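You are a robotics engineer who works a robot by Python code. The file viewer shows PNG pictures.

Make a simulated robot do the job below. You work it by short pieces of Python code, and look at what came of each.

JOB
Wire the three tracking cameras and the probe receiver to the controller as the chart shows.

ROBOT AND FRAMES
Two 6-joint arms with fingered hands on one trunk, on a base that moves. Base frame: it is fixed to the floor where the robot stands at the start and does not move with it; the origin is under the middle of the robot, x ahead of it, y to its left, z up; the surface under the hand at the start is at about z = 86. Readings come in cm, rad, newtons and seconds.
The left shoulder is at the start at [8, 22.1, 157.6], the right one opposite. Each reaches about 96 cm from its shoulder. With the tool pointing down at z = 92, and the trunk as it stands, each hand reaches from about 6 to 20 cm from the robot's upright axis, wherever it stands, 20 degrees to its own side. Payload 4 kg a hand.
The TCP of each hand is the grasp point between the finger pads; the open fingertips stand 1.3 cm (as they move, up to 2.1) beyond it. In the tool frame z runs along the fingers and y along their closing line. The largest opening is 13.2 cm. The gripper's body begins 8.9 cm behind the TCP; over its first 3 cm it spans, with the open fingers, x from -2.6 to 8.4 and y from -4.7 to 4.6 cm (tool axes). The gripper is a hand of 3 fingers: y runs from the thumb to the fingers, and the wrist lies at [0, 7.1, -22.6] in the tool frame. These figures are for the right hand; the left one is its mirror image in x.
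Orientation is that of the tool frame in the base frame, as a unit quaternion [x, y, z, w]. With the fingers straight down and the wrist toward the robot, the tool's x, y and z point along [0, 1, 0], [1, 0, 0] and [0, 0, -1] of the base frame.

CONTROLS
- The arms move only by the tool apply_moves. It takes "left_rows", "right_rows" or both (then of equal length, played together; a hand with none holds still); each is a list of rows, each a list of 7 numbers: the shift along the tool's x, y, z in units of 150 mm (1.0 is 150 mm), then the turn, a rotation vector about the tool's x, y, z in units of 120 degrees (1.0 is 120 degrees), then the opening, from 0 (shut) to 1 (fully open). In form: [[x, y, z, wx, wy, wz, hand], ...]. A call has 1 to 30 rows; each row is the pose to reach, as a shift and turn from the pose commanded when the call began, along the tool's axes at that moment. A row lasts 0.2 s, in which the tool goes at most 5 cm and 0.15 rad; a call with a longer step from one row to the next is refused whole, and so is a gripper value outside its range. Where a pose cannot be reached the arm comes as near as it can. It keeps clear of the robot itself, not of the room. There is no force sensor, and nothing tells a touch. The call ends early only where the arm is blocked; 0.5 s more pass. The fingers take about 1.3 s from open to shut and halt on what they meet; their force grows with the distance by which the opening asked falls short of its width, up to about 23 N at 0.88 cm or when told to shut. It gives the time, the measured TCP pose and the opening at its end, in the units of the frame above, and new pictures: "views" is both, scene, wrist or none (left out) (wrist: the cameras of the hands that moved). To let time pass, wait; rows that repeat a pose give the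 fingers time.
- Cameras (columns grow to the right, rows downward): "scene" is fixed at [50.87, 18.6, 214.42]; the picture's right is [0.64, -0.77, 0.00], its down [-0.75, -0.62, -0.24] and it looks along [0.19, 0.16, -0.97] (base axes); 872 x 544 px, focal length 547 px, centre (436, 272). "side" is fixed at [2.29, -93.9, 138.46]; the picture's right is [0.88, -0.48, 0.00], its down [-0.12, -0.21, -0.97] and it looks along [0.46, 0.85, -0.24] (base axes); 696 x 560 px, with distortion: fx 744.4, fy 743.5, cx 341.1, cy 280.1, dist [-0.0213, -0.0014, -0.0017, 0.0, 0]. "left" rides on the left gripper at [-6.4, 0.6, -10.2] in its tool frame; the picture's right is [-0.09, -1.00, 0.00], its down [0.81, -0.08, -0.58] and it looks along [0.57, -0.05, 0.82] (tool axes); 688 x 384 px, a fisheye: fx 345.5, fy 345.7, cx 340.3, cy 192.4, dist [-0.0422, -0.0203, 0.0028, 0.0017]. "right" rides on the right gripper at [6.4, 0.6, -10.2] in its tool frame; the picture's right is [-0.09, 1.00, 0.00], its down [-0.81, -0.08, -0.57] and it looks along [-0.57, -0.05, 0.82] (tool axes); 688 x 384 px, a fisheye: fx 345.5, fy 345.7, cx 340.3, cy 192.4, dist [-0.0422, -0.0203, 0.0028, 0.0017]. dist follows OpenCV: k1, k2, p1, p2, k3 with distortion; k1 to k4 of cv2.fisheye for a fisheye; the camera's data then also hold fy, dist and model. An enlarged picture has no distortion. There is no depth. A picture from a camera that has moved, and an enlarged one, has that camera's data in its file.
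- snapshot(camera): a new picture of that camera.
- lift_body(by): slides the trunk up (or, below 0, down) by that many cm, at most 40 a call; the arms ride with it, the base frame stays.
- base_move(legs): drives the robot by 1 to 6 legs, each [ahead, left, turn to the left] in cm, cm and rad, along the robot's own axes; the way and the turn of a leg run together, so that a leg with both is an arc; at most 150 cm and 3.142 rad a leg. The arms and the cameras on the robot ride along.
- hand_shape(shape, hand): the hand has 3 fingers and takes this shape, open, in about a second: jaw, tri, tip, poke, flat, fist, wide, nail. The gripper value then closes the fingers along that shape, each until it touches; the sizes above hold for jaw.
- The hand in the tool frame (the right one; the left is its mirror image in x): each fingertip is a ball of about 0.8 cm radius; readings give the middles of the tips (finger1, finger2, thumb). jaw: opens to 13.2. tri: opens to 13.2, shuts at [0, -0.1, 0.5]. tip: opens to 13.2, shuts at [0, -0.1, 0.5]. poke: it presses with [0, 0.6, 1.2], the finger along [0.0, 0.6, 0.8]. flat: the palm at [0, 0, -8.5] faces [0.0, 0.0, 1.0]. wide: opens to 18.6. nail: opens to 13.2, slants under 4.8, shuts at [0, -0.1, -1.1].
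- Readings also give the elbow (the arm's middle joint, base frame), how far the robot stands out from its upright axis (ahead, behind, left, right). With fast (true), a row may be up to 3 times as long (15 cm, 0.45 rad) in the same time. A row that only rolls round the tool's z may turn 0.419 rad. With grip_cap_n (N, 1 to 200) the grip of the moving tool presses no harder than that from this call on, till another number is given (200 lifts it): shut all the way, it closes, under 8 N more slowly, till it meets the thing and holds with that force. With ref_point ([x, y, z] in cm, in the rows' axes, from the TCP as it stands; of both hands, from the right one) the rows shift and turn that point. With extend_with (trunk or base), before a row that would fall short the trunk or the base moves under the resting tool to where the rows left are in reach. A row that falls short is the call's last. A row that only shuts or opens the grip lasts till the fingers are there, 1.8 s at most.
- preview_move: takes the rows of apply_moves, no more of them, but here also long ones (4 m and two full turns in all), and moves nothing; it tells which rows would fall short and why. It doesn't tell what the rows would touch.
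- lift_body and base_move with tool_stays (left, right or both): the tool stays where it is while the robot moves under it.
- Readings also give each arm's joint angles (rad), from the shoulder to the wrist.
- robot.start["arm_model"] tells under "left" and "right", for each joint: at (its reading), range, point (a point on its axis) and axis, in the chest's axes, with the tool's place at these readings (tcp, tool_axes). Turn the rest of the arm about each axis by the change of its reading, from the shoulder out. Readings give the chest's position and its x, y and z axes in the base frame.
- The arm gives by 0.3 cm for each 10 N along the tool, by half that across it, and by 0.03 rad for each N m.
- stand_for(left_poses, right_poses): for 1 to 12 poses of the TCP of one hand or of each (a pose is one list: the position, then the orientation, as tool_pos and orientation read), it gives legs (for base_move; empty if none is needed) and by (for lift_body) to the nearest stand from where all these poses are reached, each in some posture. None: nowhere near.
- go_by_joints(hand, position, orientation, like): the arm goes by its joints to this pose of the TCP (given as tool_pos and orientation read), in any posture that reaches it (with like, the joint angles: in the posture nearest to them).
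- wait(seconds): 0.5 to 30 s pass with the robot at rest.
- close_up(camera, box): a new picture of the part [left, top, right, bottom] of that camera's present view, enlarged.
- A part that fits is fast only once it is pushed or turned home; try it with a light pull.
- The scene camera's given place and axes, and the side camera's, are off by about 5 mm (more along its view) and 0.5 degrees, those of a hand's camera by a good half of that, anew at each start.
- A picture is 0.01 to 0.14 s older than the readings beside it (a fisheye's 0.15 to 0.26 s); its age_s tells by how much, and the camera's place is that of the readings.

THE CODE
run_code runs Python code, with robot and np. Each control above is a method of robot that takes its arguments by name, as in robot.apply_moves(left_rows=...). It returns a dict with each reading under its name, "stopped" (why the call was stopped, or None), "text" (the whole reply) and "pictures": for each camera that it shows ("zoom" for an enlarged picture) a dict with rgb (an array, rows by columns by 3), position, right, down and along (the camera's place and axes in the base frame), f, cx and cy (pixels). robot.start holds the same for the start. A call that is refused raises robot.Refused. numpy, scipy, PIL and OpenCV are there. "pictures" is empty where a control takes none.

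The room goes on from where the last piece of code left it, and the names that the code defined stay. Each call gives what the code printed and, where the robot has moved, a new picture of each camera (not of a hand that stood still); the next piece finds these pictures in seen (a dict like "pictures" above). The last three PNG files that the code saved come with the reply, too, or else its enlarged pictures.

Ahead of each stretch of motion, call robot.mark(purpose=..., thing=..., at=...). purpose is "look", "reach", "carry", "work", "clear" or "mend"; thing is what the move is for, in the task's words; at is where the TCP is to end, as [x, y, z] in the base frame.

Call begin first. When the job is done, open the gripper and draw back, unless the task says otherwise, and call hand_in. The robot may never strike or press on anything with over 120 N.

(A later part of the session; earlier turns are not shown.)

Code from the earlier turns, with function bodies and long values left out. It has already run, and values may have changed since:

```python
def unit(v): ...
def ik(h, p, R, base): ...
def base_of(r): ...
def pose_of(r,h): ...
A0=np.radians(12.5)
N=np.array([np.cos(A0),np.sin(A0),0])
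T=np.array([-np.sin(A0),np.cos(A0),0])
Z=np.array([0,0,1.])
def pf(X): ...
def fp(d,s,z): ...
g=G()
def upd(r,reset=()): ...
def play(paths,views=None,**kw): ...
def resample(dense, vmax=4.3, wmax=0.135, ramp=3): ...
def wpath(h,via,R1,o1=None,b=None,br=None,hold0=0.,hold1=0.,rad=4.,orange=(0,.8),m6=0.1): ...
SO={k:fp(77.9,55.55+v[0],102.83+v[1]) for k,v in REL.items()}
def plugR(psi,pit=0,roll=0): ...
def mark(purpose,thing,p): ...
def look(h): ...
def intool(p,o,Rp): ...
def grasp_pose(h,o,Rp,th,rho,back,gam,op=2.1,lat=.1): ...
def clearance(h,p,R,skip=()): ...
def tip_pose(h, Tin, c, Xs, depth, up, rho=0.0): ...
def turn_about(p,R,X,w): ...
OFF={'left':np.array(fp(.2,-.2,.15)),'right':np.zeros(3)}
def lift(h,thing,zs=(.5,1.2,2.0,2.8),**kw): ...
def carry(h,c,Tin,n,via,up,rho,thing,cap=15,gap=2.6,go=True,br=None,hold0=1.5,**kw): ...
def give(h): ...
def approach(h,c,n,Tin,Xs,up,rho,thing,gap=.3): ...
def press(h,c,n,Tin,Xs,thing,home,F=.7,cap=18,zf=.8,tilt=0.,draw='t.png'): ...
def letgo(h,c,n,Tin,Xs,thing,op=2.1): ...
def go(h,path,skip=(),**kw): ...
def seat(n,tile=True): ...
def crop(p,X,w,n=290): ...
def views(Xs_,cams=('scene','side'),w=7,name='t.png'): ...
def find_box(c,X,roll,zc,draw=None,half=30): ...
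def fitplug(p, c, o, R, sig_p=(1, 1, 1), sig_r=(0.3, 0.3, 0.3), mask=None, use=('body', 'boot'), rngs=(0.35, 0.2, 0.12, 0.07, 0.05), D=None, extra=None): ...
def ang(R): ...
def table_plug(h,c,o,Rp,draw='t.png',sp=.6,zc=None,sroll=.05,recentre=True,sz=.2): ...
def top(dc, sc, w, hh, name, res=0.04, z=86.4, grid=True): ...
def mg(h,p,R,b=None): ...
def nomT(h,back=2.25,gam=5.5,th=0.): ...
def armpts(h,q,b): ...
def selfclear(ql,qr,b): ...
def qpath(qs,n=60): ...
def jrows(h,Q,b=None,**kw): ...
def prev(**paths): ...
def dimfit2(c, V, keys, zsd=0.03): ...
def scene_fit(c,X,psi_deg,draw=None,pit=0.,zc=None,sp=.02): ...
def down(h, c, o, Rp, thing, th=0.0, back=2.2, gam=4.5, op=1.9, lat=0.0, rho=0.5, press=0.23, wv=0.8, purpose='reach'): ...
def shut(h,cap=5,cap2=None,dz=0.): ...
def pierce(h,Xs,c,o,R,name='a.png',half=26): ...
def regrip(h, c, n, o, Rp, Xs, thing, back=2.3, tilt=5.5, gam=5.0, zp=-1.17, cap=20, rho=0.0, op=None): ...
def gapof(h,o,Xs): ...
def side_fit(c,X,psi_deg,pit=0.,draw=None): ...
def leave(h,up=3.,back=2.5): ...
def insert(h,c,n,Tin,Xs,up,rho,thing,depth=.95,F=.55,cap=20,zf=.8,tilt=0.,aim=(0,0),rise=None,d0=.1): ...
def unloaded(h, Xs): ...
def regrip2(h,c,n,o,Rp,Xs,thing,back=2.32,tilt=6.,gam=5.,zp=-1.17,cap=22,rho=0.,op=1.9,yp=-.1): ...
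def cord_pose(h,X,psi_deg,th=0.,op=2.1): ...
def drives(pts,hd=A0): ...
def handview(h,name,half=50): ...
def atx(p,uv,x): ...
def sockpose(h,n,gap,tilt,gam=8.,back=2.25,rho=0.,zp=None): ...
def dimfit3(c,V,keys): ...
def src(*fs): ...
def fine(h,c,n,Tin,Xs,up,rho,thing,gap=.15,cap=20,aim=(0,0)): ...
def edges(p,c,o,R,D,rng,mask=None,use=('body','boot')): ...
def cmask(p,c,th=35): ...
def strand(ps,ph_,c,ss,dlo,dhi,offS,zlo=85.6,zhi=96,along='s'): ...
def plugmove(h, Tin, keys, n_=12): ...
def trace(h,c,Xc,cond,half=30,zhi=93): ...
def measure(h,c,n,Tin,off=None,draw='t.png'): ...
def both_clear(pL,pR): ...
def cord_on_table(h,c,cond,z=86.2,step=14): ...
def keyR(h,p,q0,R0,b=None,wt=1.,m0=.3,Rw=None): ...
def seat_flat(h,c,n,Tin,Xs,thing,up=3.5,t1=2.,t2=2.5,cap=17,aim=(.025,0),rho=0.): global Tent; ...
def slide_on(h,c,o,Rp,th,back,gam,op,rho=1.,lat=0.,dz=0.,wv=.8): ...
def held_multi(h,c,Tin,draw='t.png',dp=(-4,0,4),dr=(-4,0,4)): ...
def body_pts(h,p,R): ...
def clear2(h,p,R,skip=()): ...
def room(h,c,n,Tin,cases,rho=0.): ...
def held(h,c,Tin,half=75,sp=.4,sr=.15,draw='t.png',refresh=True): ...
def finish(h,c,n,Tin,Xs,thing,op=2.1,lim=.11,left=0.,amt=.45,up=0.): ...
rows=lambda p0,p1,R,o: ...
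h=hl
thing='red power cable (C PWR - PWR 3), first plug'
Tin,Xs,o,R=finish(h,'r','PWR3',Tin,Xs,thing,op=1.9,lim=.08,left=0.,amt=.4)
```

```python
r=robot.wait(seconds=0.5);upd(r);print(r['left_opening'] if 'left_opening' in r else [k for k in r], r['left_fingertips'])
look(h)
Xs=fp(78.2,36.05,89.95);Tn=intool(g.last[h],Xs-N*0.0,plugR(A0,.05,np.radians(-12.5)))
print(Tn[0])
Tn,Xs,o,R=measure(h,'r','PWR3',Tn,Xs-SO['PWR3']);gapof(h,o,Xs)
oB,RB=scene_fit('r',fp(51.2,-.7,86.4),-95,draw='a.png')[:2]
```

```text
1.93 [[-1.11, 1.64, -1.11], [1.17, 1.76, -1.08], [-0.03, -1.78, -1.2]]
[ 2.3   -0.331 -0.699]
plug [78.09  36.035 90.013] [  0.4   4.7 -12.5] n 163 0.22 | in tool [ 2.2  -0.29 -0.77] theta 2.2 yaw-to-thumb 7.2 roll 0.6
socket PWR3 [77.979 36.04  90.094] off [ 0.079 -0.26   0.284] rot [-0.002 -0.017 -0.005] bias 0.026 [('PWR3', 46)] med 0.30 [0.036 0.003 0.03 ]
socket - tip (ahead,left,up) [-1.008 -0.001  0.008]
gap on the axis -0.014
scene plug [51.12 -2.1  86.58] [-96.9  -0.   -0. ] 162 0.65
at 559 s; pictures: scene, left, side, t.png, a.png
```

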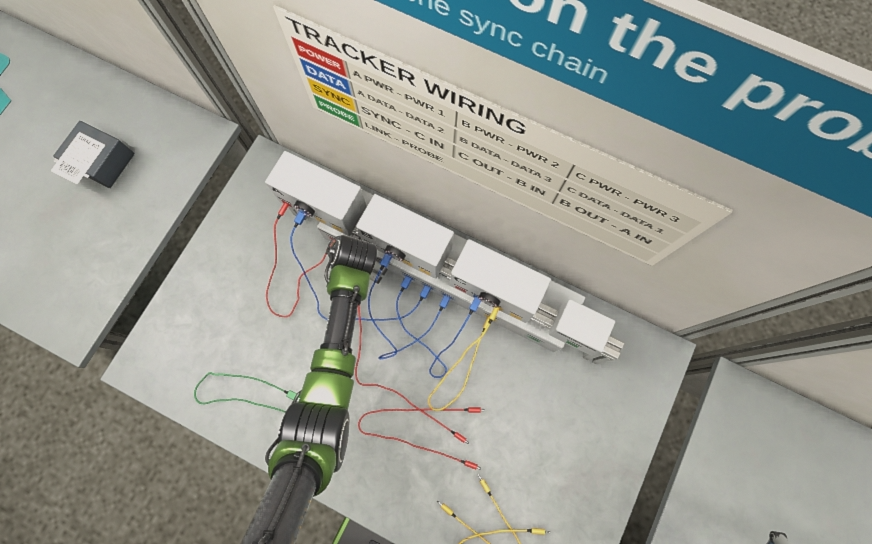

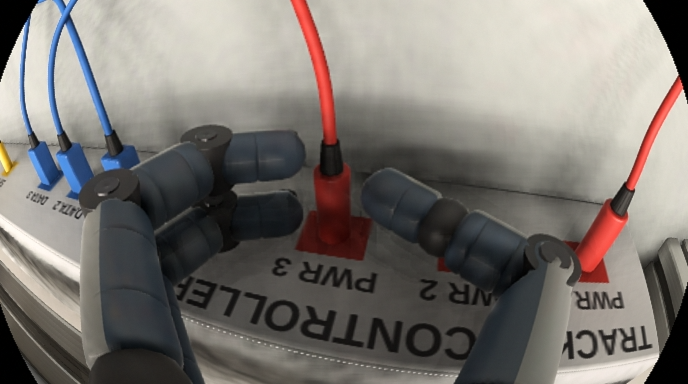

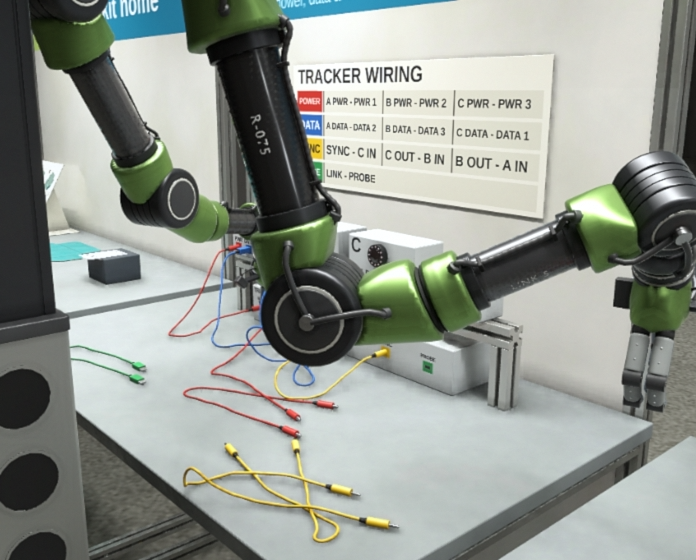

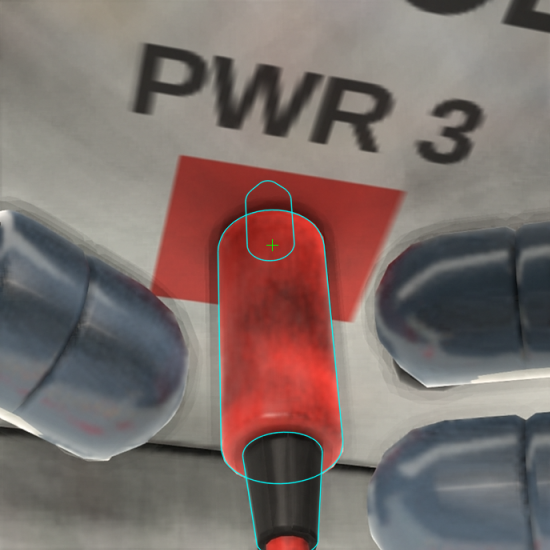

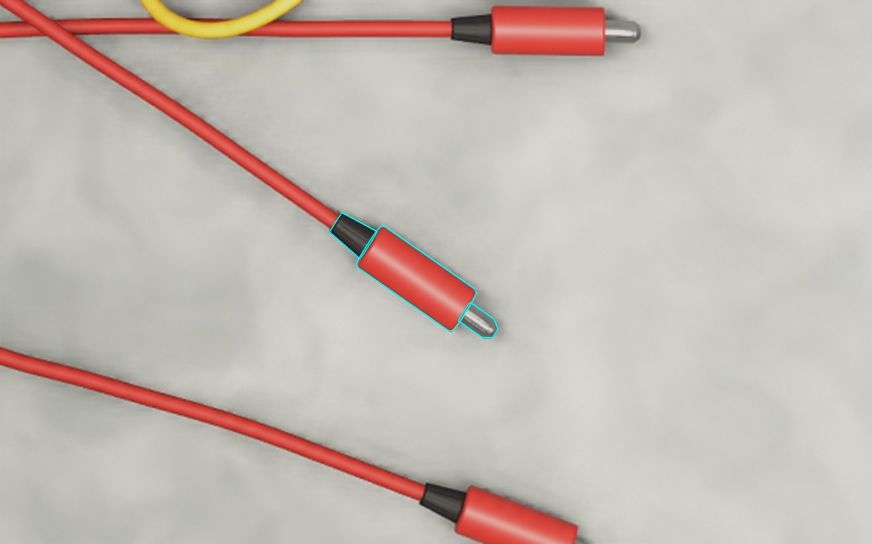

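```python
thing='red power cable (C PWR - PWR 3), second plug'
pg,Rg=grasp_pose(h,oB,RB,np.radians(-.5),np.radians(.5),2.05,np.radians(4.5),op=1.9,lat=0)
b=base_of(g.r)
print([(x[0].round(2),round(float(x[1]),2)) for x in ik(h,pg,Rg,b)])
ph=pg+Z*2.1
p0,R0=g.cmd[h];up_=-R0[:,2]
path=resample(wpath(h,[p0+up_*1.7-N*.5,p0+up_*2.8-N*3,fp(60,37,97),fp(50,20,98),ph+Z*6,ph],Rg,1.9/13.2,br=0,hold0=6,hold1=3,rad=5))
for p,R,_ in path[:3]: print(pf(p).round(2),clearance(h,p,R,('PWR3',)))
mark('reach',thing,ph)
r=go(h,path,('PWR3',));print(r['stopped'])
o,Rp=table_plug(h,'r',oB,RB)
```

```text
[(array([-0.6 , -0.31,  0.  ,  1.74, -0.36, -0.81, -2.58]), 0.43), (array([-0.6 , -0.31,  0.  ,  1.74,  2.78,  0.81,  0.56]), 0.08)]
[75.53 36.16 90.33] {'dev': 0.69, 'lens': 3.11, 'plugs': 3.3, 'table': 4.35}
[73.22 36.47 91.72] {'dev': 3.0, 'lens': 5.55, 'plugs': 3.39, 'table': 5.74}
[69.41 36.64 93.25] {'dev': 6.56, 'lens': 8.09, 'plugs': 5.74, 'table': 7.28}
left 17 rows; min margin 0.22 jump 0.2 q end [-0.6  -0.32  0.    1.81 -0.34 -0.87 -2.6 ] tilt max 15 zmin 87.9
{'dev': 0.69, 'lens': 3.11, 'plugs': 3.3, 'table': 2.18}
left t 562.6 at [51.28  0.01 87.83] err [-0.04  0.05 -0.06] rot [-0.003  0.002 -0.002] open 1.94
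None
table plug [51.32 -2.08 86.35] [-97.    1.2   0. ] 171 0.26 in tool [ 1.97 -0.47  1.5 ] tool-cmd [-0.04 -0.02 -0.03]
at 563 s; pictures: scene, left, side, t.png
```

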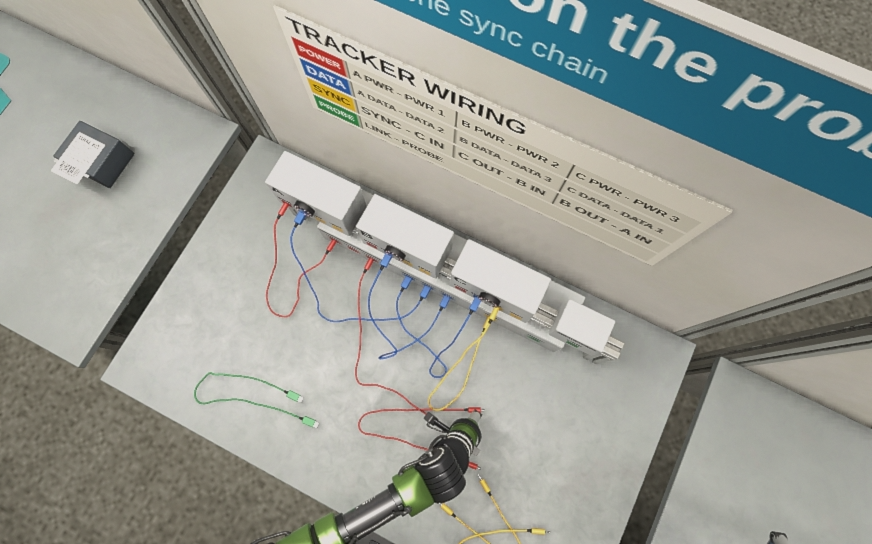

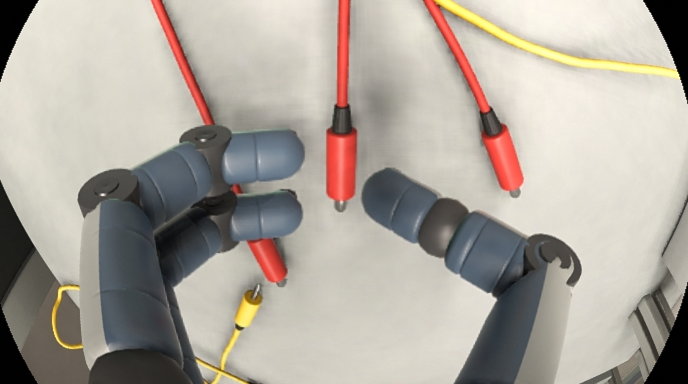

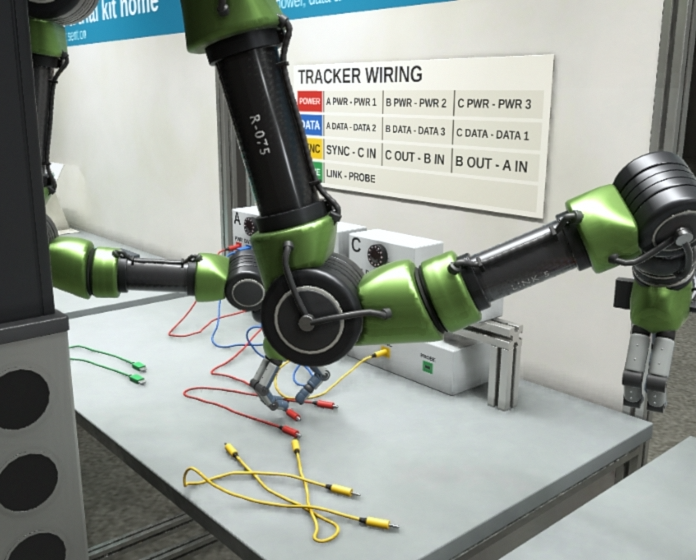

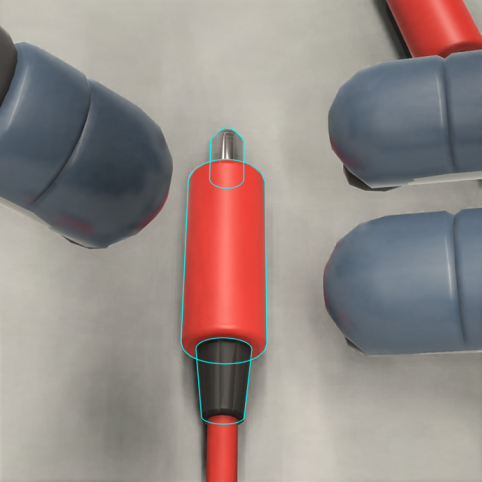

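```python
Tin=down(h,'r',o,Rp,thing,th=0,back=2.08,gam=4.5,op=1.9,lat=0,rho=.5,press=.08,wv=.6)
print(pf(g.cmd[h][0]))
o,Rp=table_plug(h,'r',o,Rp,recentre=False,sp=.3)
```

```text
contact by eye 85.55 by command 85.78
left t 563.7 at [51.61 -0.08 85.76] err [ 0.04 -0.16  0.2 ] rot [-0.    -0.    -0.002] open 1.94
tips pushed up by [0.   0.   0.11] [[-1.16, 1.79, -1.12], [1.17, 1.76, -1.08], [-0.03, -1.66, -1.31]]
[51.561  0.08  85.565]
table plug [51.23 -2.23 86.48] [-96.9   1.3  -0. ] 159 0.2 in tool [ 2.21 -0.17 -0.78] tool-cmd [-0.07 -0.11  0.15]
at 564 s; pictures: scene, left, side, t.png
```

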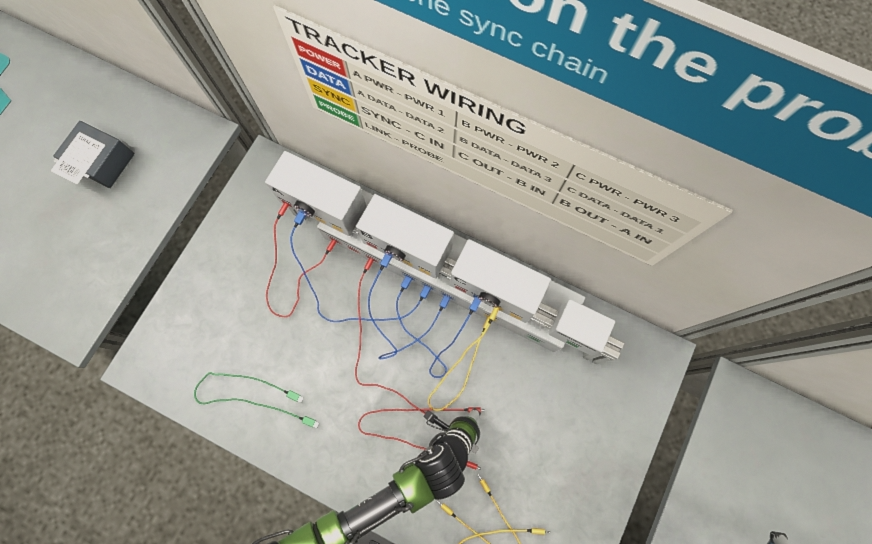

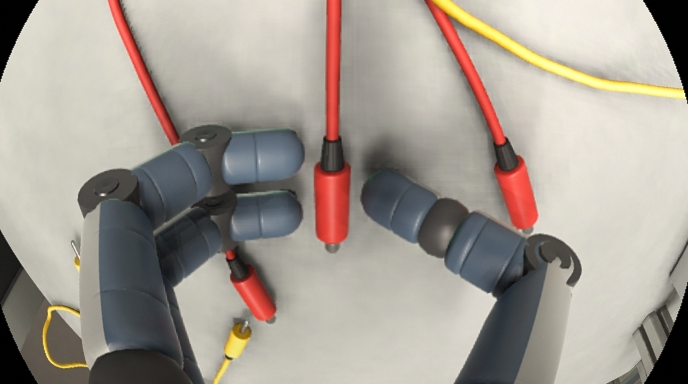

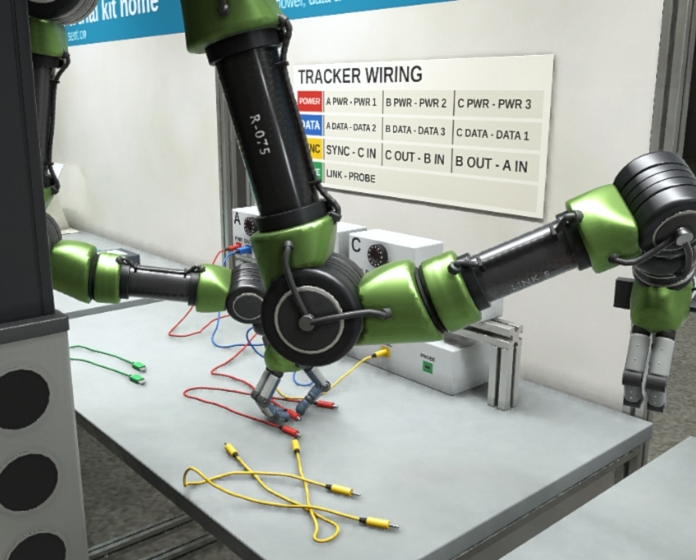

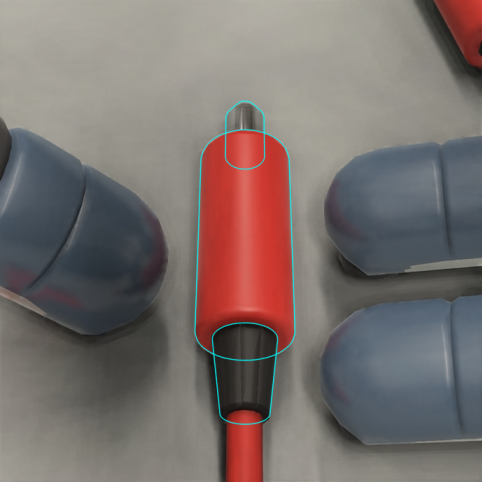

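```python
Tin=intool(g.last[h],o,Rp)
p,R_=g.cmd[h];u_=unit(Rp[:,0]*[1,1,0])
r=play({h:[(p+u_*.12+Z*.04,R_,g.op[h]),(p+u_*.12+Z*.04,R_,0.)]},grip_cap_n=5);print(r[h+'_fingertips'])
r=play({h:[(*g.cmd[h],0.)]},grip_cap_n=14);print(r[h+'_fingertips'])
lift(h,thing)
Tin=held(h,'r',(Tin[0]-np.array([.12,0,0]),Tin[1]))[0]
for rho in(10,14,18,22): room(h,'r','CPWR',Tin,((-.3,4),(.6,6),(.9,7)),rho)
```

```text
left t 565.0 at [51.61  0.02 85.73] err [0.06 0.06 0.13] rot [-0.    -0.    -0.002] open 0.91
[[-1.19, 1.22, -1.07], [1.25, 1.18, -1.08], [0.01, -1.19, -1.27]]
left t 565.5 at [51.57  0.04 85.72] err [0.02 0.08 0.12] rot [-0.002  0.001 -0.002] open 0.75
[[-1.19, 1.08, -1.11], [1.2, 1.12, -1.1], [-0.03, -1.11, -1.39]]
left t 566.9 at [51.29 -0.06 88.38] err [-0.25 -0.02 -0.02] rot [-0.002  0.006 -0.005] open 0.66
[[-1.19, 1.08, -1.11], [1.2, 1.12, -1.1], [-0.03, -1.11, -1.39]]
plug [50.949 -2.067 89.296] [-96.1   1.2  -0.2] n 88 0.21 | in tool [ 2.07 -0.2  -0.84] theta -1.4 yaw-to-thumb 5.4 roll 0.4
depth -0.3 up 4 rho 10 {'dev': 1.27, 'lens': 0.44, 'plugs': (0.43, 'CDATA')} lean 10.0 tilt 2.5
depth 0.6 up 6 rho 10 {'dev': 0.5, 'lens': -0.28, 'plugs': (0.37, 'CDATA')} lean 10.0 tilt 4.5
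depth 0.9 up 7 rho 10 {'dev': 0.2, 'lens': -0.48, 'plugs': (0.33, 'CDATA')} lean 10.0 tilt 5.5
depth -0.3 up 4 rho 14 {'dev': 1.04, 'lens': 0.5, 'plugs': (0.67, 'CDATA')} lean 14.0 tilt 2.4
depth 0.6 up 6 rho 14 {'dev': 0.5, 'lens': -0.18, 'plugs': (0.6, 'CDATA')} lean 14.0 tilt 4.4
depth 0.9 up 7 rho 14 {'dev': 0.21, 'lens': -0.35, 'plugs': (0.57, 'CDATA')} lean 14.0 tilt 5.4
depth -0.3 up 4 rho 18 {'dev': 0.81, 'lens': 0.62, 'plugs': (0.9, 'CDATA')} lean 18.0 tilt 2.4
depth 0.6 up 6 rho 18 {'dev': 0.23, 'lens': 0.01, 'plugs': (0.83, 'CDATA')} lean 18.0 tilt 4.3
depth 0.9 up 7 rho 18 {'dev': 0.09, 'lens': -0.14, 'plugs': (0.8, 'CDATA')} lean 18.0 tilt 5.2
depth -0.3 up 4 rho 22 {'dev': 0.71, 'lens': 0.81, 'plugs': (1.13, 'CDATA')} lean 22.0 tilt 2.3
depth 0.6 up 6 rho 22 {'dev': 0.12, 'lens': 0.28, 'plugs': (1.07, 'CDATA')} lean 22.0 tilt 4.1
depth 0.9 up 7 rho 22 {'dev': -0.03, 'lens': 0.16, 'plugs': (1.03, 'CDATA')} lean 22.0 tilt 5.1
at 567 s; pictures: scene, left, side, t.png
```

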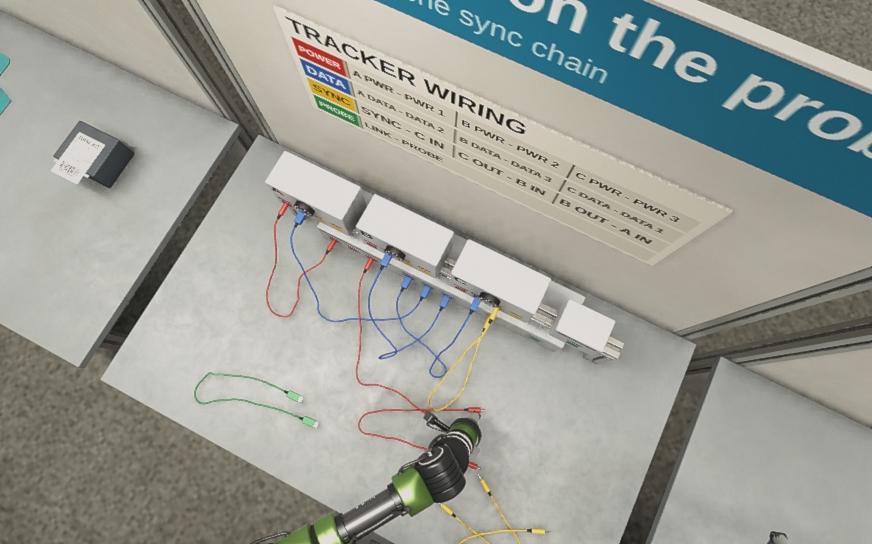

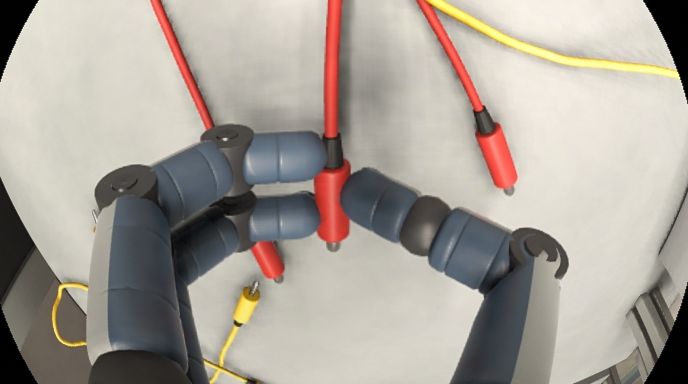

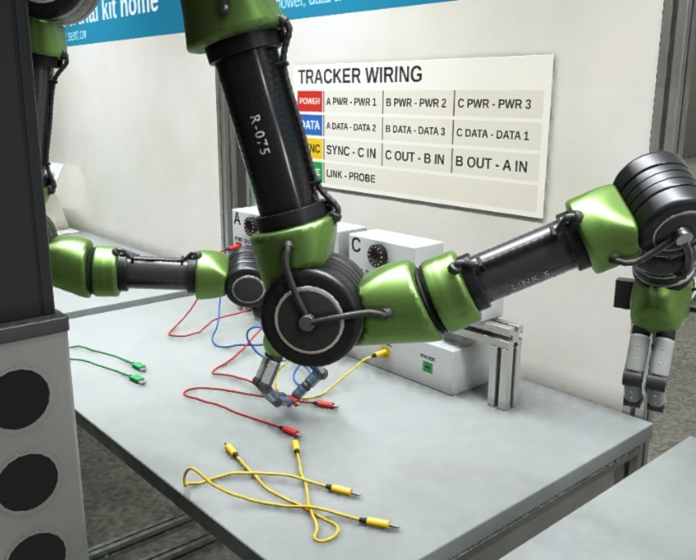

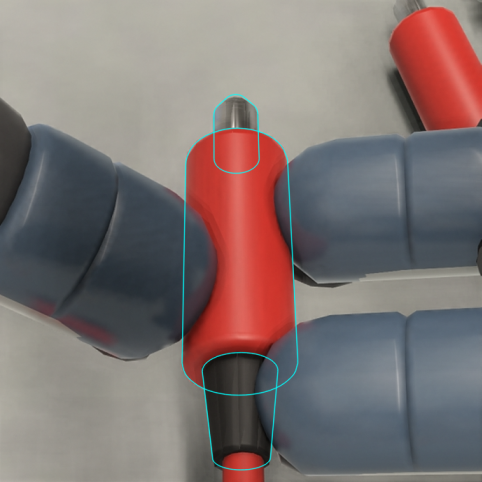

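```python
for rho in(20,24,28,32):
    room(h,'r','CPWR',Tin,((-.3,5),(.5,7.5),(.95,9),(.95,11)),rho)
    pe=tip_pose(h,Tin,'r',SO['CPWR'],1.5,np.radians(9),np.radians(rho));print([(x[0].round(2),round(float(x[1]),2)) for x in ik(h,*pe,base_of(g.r))][0])
```

```text
depth -0.3 up 5 rho 20 {'dev': 0.9, 'lens': 0.79, 'plugs': (0.98, 'CDATA')} lean 20.0 tilt 3.3
depth 0.5 up 7.5 rho 20 {'dev': 0.48, 'lens': 0.32, 'plugs': (0.9, 'CDATA')} lean 20.0 tilt 5.6
depth 0.95 up 9 rho 20 {'dev': 0.19, 'lens': 0.11, 'plugs': (0.85, 'CDATA')} lean 20.0 tilt 7.0
depth 0.95 up 11 rho 20 {'dev': 0.2, 'lens': 0.25, 'plugs': (0.79, 'CDATA')} lean 20.0 tilt 8.9
(array([-0.03,  0.32,  0.  ,  1.52, -0.35, -1.64, -1.67]), 0.36)
depth -0.3 up 5 rho 24 {'dev': 0.83, 'lens': 1.01, 'plugs': (1.21, 'CDATA')} lean 24.0 tilt 3.1
depth 0.5 up 7.5 rho 24 {'dev': 0.41, 'lens': 0.6, 'plugs': (1.13, 'CDATA')} lean 24.0 tilt 5.4
depth 0.95 up 9 rho 24 {'dev': 0.19, 'lens': 0.42, 'plugs': (1.08, 'CDATA')} lean 24.0 tilt 6.8
depth 0.95 up 11 rho 24 {'dev': 0.22, 'lens': 0.54, 'plugs': (1.02, 'CDATA')} lean 24.0 tilt 8.6
(array([ 0.  ,  0.32,  0.  ,  1.52, -0.28, -1.63, -1.7 ]), 0.38)
depth -0.3 up 5 rho 28 {'dev': 0.79, 'lens': 1.29, 'plugs': (1.4, 'CDATA')} lean 28.0 tilt 3.0
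depth 0.5 up 7.5 rho 28 {'dev': 0.35, 'lens': 0.93, 'plugs': (1.35, 'CDATA')} lean 28.0 tilt 5.2
depth 0.95 up 9 rho 28 {'dev': 0.12, 'lens': 0.77, 'plugs': (1.31, 'CDATA')} lean 28.0 tilt 6.5
depth 0.95 up 11 rho 28 {'dev': 0.23, 'lens': 0.88, 'plugs': (1.25, 'CDATA')} lean 28.0 tilt 8.3
(array([ 0.04,  0.32,  0.  ,  1.51, -0.2 , -1.62, -1.72]), 0.39)
depth -0.3 up 5 rho 32 {'dev': 0.75, 'lens': 1.61, 'plugs': (1.57, 'CDATA')} lean 32.0 tilt 2.8
depth 0.5 up 7.5 rho 32 {'dev': 0.29, 'lens': 1.3, 'plugs': (1.53, 'CDATA')} lean 32.0 tilt 4.9
depth 0.95 up 9 rho 32 {'dev': 0.04, 'lens': 1.16, 'plugs': (1.5, 'CDATA')} lean 32.0 tilt 6.2
depth 0.95 up 11 rho 32 {'dev': 0.24, 'lens': 1.26, 'plugs': (1.46, 'CDATA')} lean 32.0 tilt 7.9
(array([ 0.07,  0.32,  0.  ,  1.5 , -0.12, -1.61, -1.74]), 0.4)
at 567 s; pictures: none, as the robot has not moved
```

```python
p0=g.cmd[h][0]
via=[p0+Z*7+T*1,fp(53,8,103),fp(61,14,105)]
g.bias,g.bsd=.01,.01
carry(h,'r',Tin,'CPWR',via,4.5,26.,thing,cap=14,br=0)
Tin,Xs,o,R=measure(h,'r','CPWR',Tin,OFF[h])
```

```text
left 16 rows; min margin 0.22 jump 0.13 q end [ 0.02  0.26  0.    1.61 -0.24 -1.74 -1.73] tilt max 26 zmin 89.8
{'dev': 2.83, 'lens': 2.83, 'plugs': 1.76, 'table': 4.07}
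margin at full depth [0.32, -0.04]
left t 570.7 at [ 72.43  12.95 101.87] err [-0.13 -0.05 -0.17] rot [-0.003  0.003 -0.004] open 0.62
[[-1.19, 1.08, -1.11], [1.2, 1.12, -1.1], [0.01, -1.1, -1.36]]
plug [ 74.411  13.25  102.785] [ -0.8   3.7 -25.7] n 86 0.16 | in tool [ 2.06 -0.18 -0.79] theta -0.5 yaw-to-thumb 5.1 roll 0.4
socket CPWR [ 78.361  13.361 102.921] off [ 0.461 -0.189  0.091] rot [ 0.    -0.005 -0.   ] bias 0.010 [('CPWR', 56), ('BIN', 56), ('PROBE', 56)] med 0.14 [0.01  0.002 0.006]
socket - tip (ahead,left,up) [3.052 0.124 0.079]
at 571 s; pictures: scene, left, side, t.png
```

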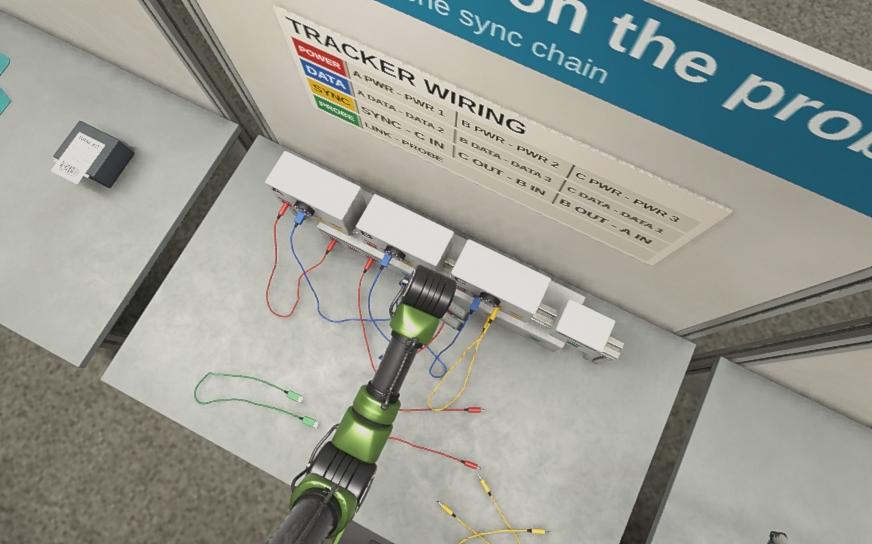

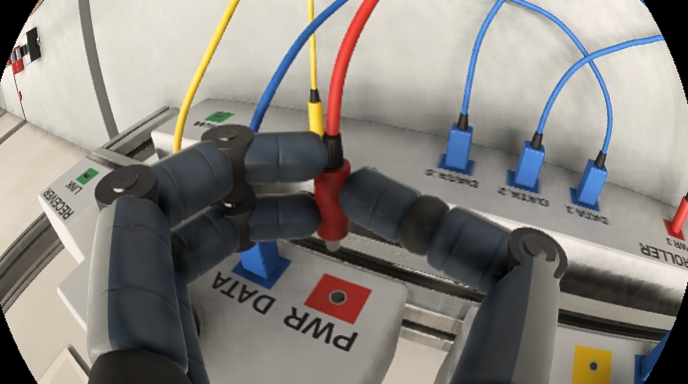

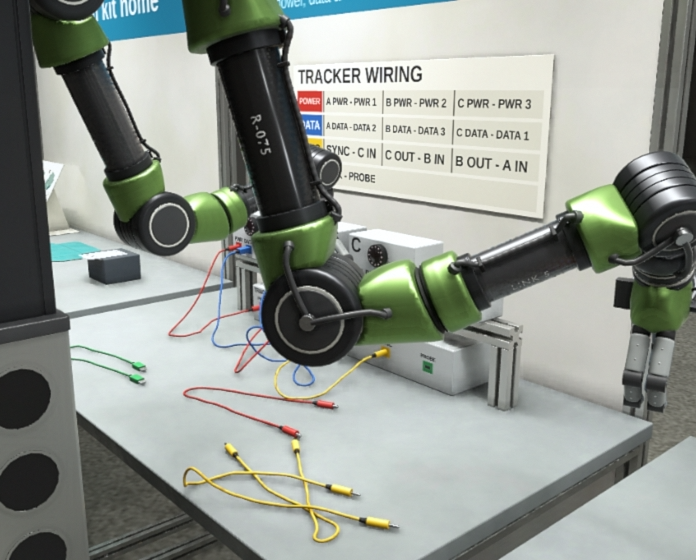

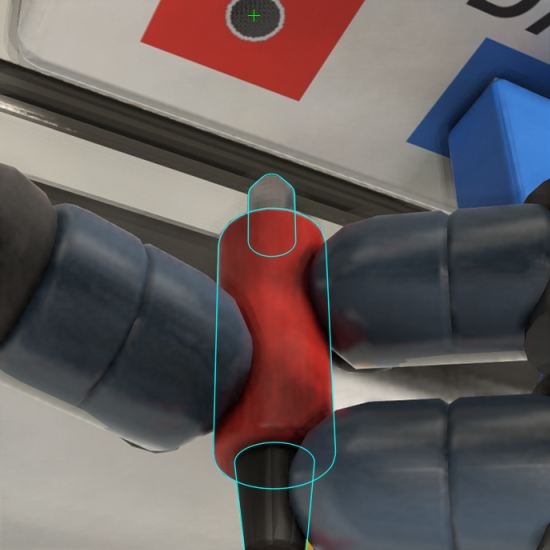

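```python
g.bias,g.bsd=.01,.004
Tin,Xs,o,R=approach(h,'r','CPWR',Tin,Xs,5.,26.,thing,gap=.3)
pierce(h,Xs,'r',o,R)
room(h,'r','CPWR',Tin,((.1,5),(.5,7),(.95,9)),26)
```

```text
left t 572.0 at [ 75.25  13.06 101.9 ] err [-0.09 -0.03 -0.15] rot [-0.001  0.001  0.   ] open 0.62
plug [ 77.272  13.641 102.693] [ -0.1   4.6 -25.5] n 79 0.22 | in tool [ 2.06 -0.19 -0.77] theta 0.1 yaw-to-thumb 5.2 roll 0.4
socket CPWR [ 78.419  13.565 102.877] off [0.519 0.015 0.047] rot [-0.001 -0.003 -0.001] bias 0.011 [('CPWR', 42), ('BOUT', 13), ('BIN', 56), ('PROBE', 54)] med 0.15 [0.009 0.003 0.007]
socket - tip (ahead,left,up) [ 0.251 -0.075  0.112]
depth 0.1 up 5 rho 26 {'dev': 0.7, 'lens': 0.92, 'plugs': (1.35, 'CDATA')} lean 26.0 tilt 4.6
depth 0.5 up 7 rho 26 {'dev': 0.6, 'lens': 0.79, 'plugs': (1.3, 'CDATA')} lean 26.0 tilt 6.4
depth 0.95 up 9 rho 26 {'dev': 0.2, 'lens': 0.65, 'plugs': (1.23, 'CDATA')} lean 26.0 tilt 8.2
at 572 s; pictures: scene, left, side, t.png, a.png
```

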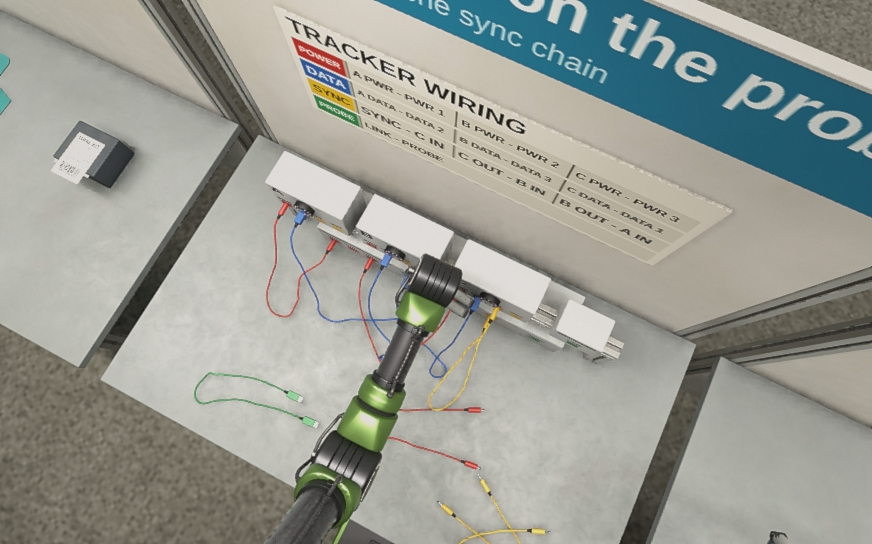

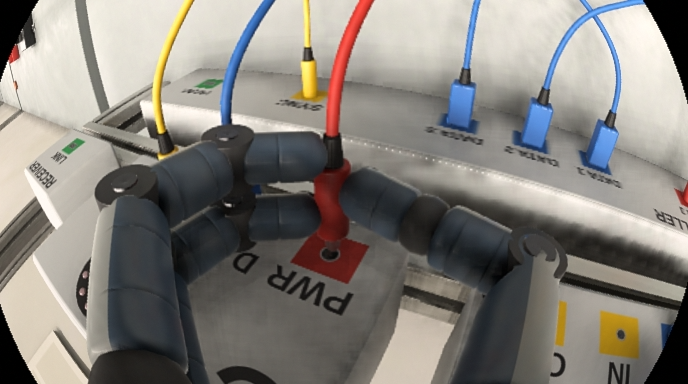

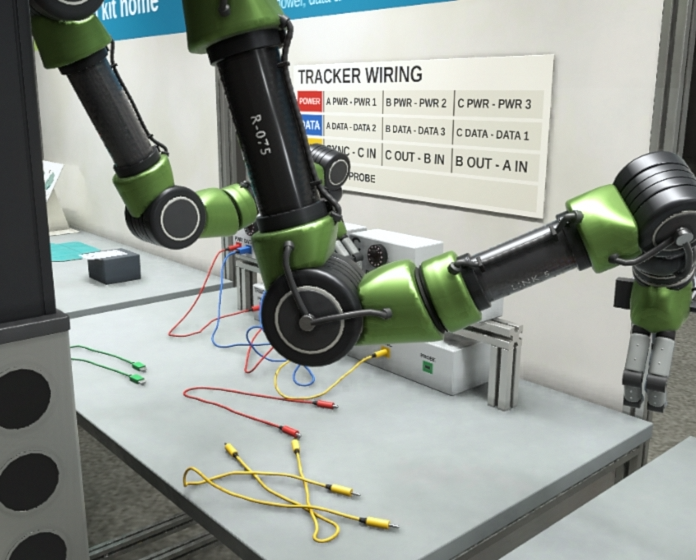

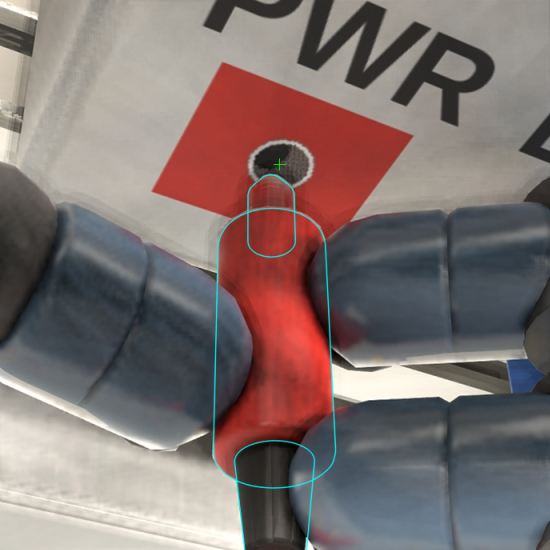

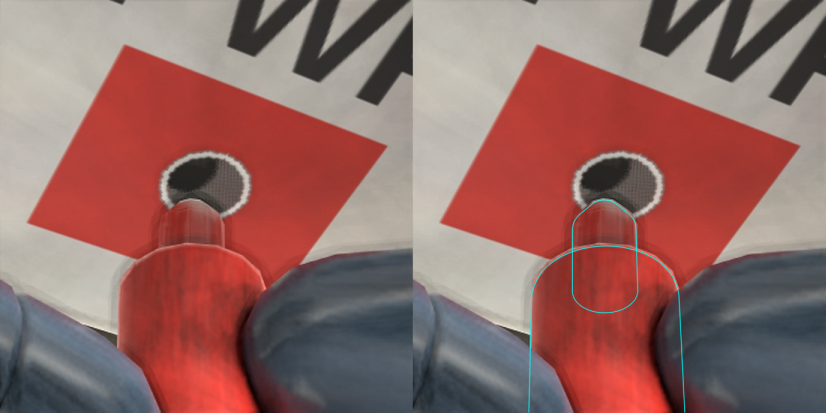

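```python
Tent=Tin
Tin,Xs,o,R=insert(h,'r','CPWR',Tin,Xs,5.,26.,thing,depth=.7,F=.5,cap=16,tilt=1.5)
gapof(h,o,Xs);print(clearance(h,pose_of(g.r,h)[0]-(Xs-SO['CPWR']),pose_of(g.r,h)[1]))
pierce(h,Xs,'r',o,R)
```

```text
left t 573.5 at [ 76.    13.07 102.24] err [-0.61  0.05 -0.18] rot [-0.003  0.004 -0.005] open 0.63
[[-1.19, 1.08, -1.11], [1.22, 1.0, -1.18], [0.0, -1.19, -1.42]]
plug [ 77.949  13.538 102.991] [  0.6   3.9 -25.6] n 83 0.27 | in tool [ 1.99 -0.24 -0.7 ] theta 1.3 yaw-to-thumb 6.6 roll 0.4
socket CPWR [ 78.369  13.549 103.015] off [ 0.469 -0.001  0.185] rot [ 0.001 -0.012 -0.003] bias 0.011 [('CPWR', 26), ('BOUT', 21), ('BIN', 56), ('COUT', 22), ('PROBE', 51)] med 0.16 [0.006 0.004 0.006]
socket - tip (ahead,left,up) [-0.478  0.002 -0.038]
gap on the axis 0.448
gap on the axis 0.448
{'dev': 0.34, 'lens': 0.5, 'plugs': 1.3, 'table': 15.65}
at 573 s; pictures: scene, left, side, t.png, a.png
```

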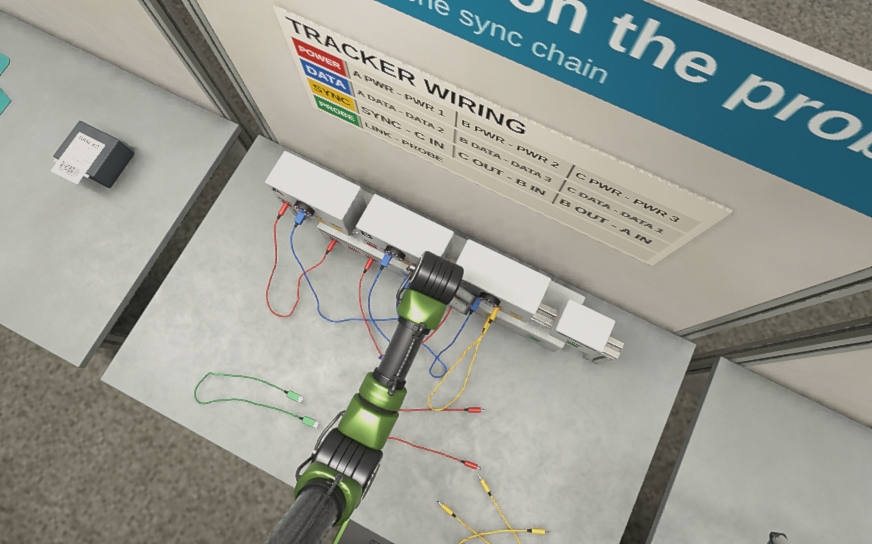

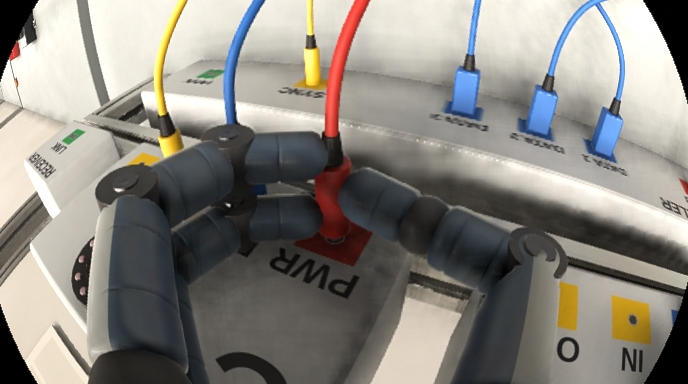

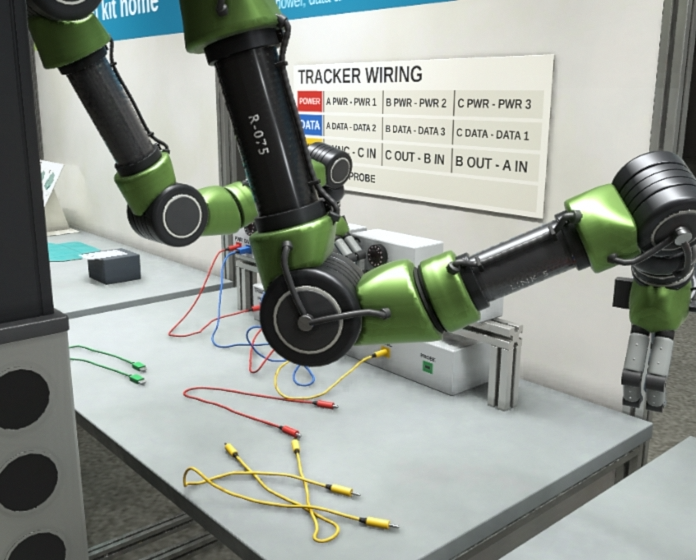

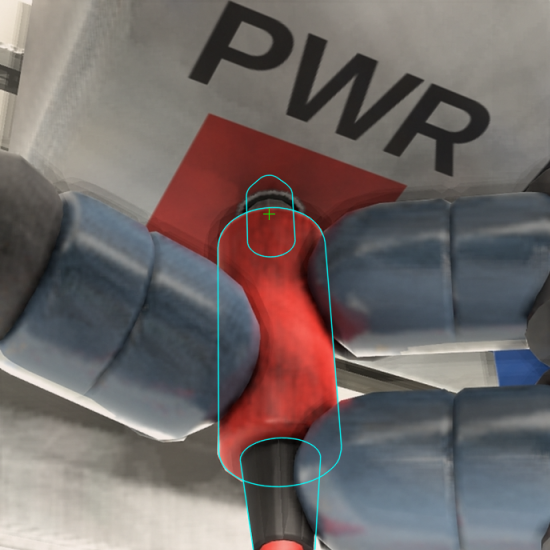

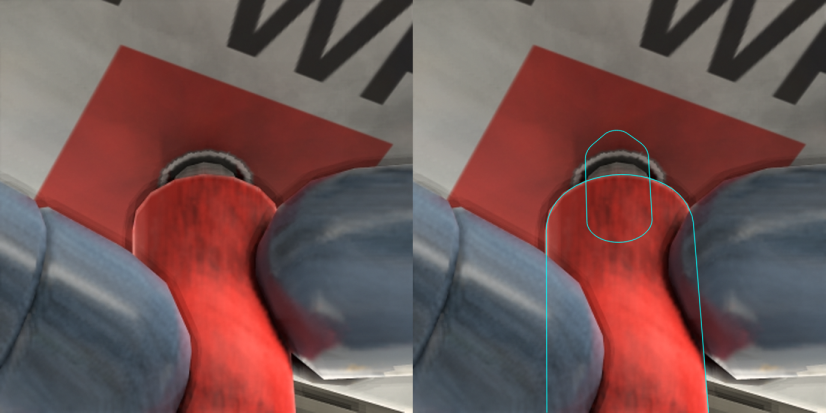

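```python
Tin,Xs,o,R=press(h,'r','CPWR',Tin,Xs,thing,1.0,F=.7,cap=21,tilt=2.5)
gapof(h,o,Xs);g.tips=g.r[h+'_fingertips'];print(clearance(h,pose_of(g.r,h)[0]-(g.Xc-SO['CPWR']),pose_of(g.r,h)[1]));g.tips=None
pierce(h,Xs,'r',o,R)
```

```text
left t 574.7 at [ 76.56  13.05 102.25] err [-0.47  0.02 -0.26] rot [-0.001  0.011 -0.001] open 0.6
[[-1.19, 1.08, -1.11], [1.27, 1.02, -1.08], [-0.01, -1.01, -1.43]]
plug [ 78.308  13.4   102.951] [ -0.6   1.3 -25.7] n 78 0.36 | in tool [ 1.94 -0.28 -0.52] theta 6.1 yaw-to-thumb 7.4 roll 0.5
socket CPWR [ 78.265  13.39  102.934] off [ 0.365 -0.16   0.104] rot [-0.004 -0.006 -0.001] bias 0.010 [('CPWR', 16), ('BOUT', 22), ('BIN', 56), ('COUT', 46), ('PROBE', 45)] med 0.16 [0.005 0.004 0.005]
socket - tip (ahead,left,up) [-0.943 -0.001 -0.038]
gap on the axis -0.065
{'dev': 0.14, 'lens': 0.63, 'plugs': 1.61, 'table': 16.01}
at 575 s; pictures: scene, left, side, t.png, a.png
```

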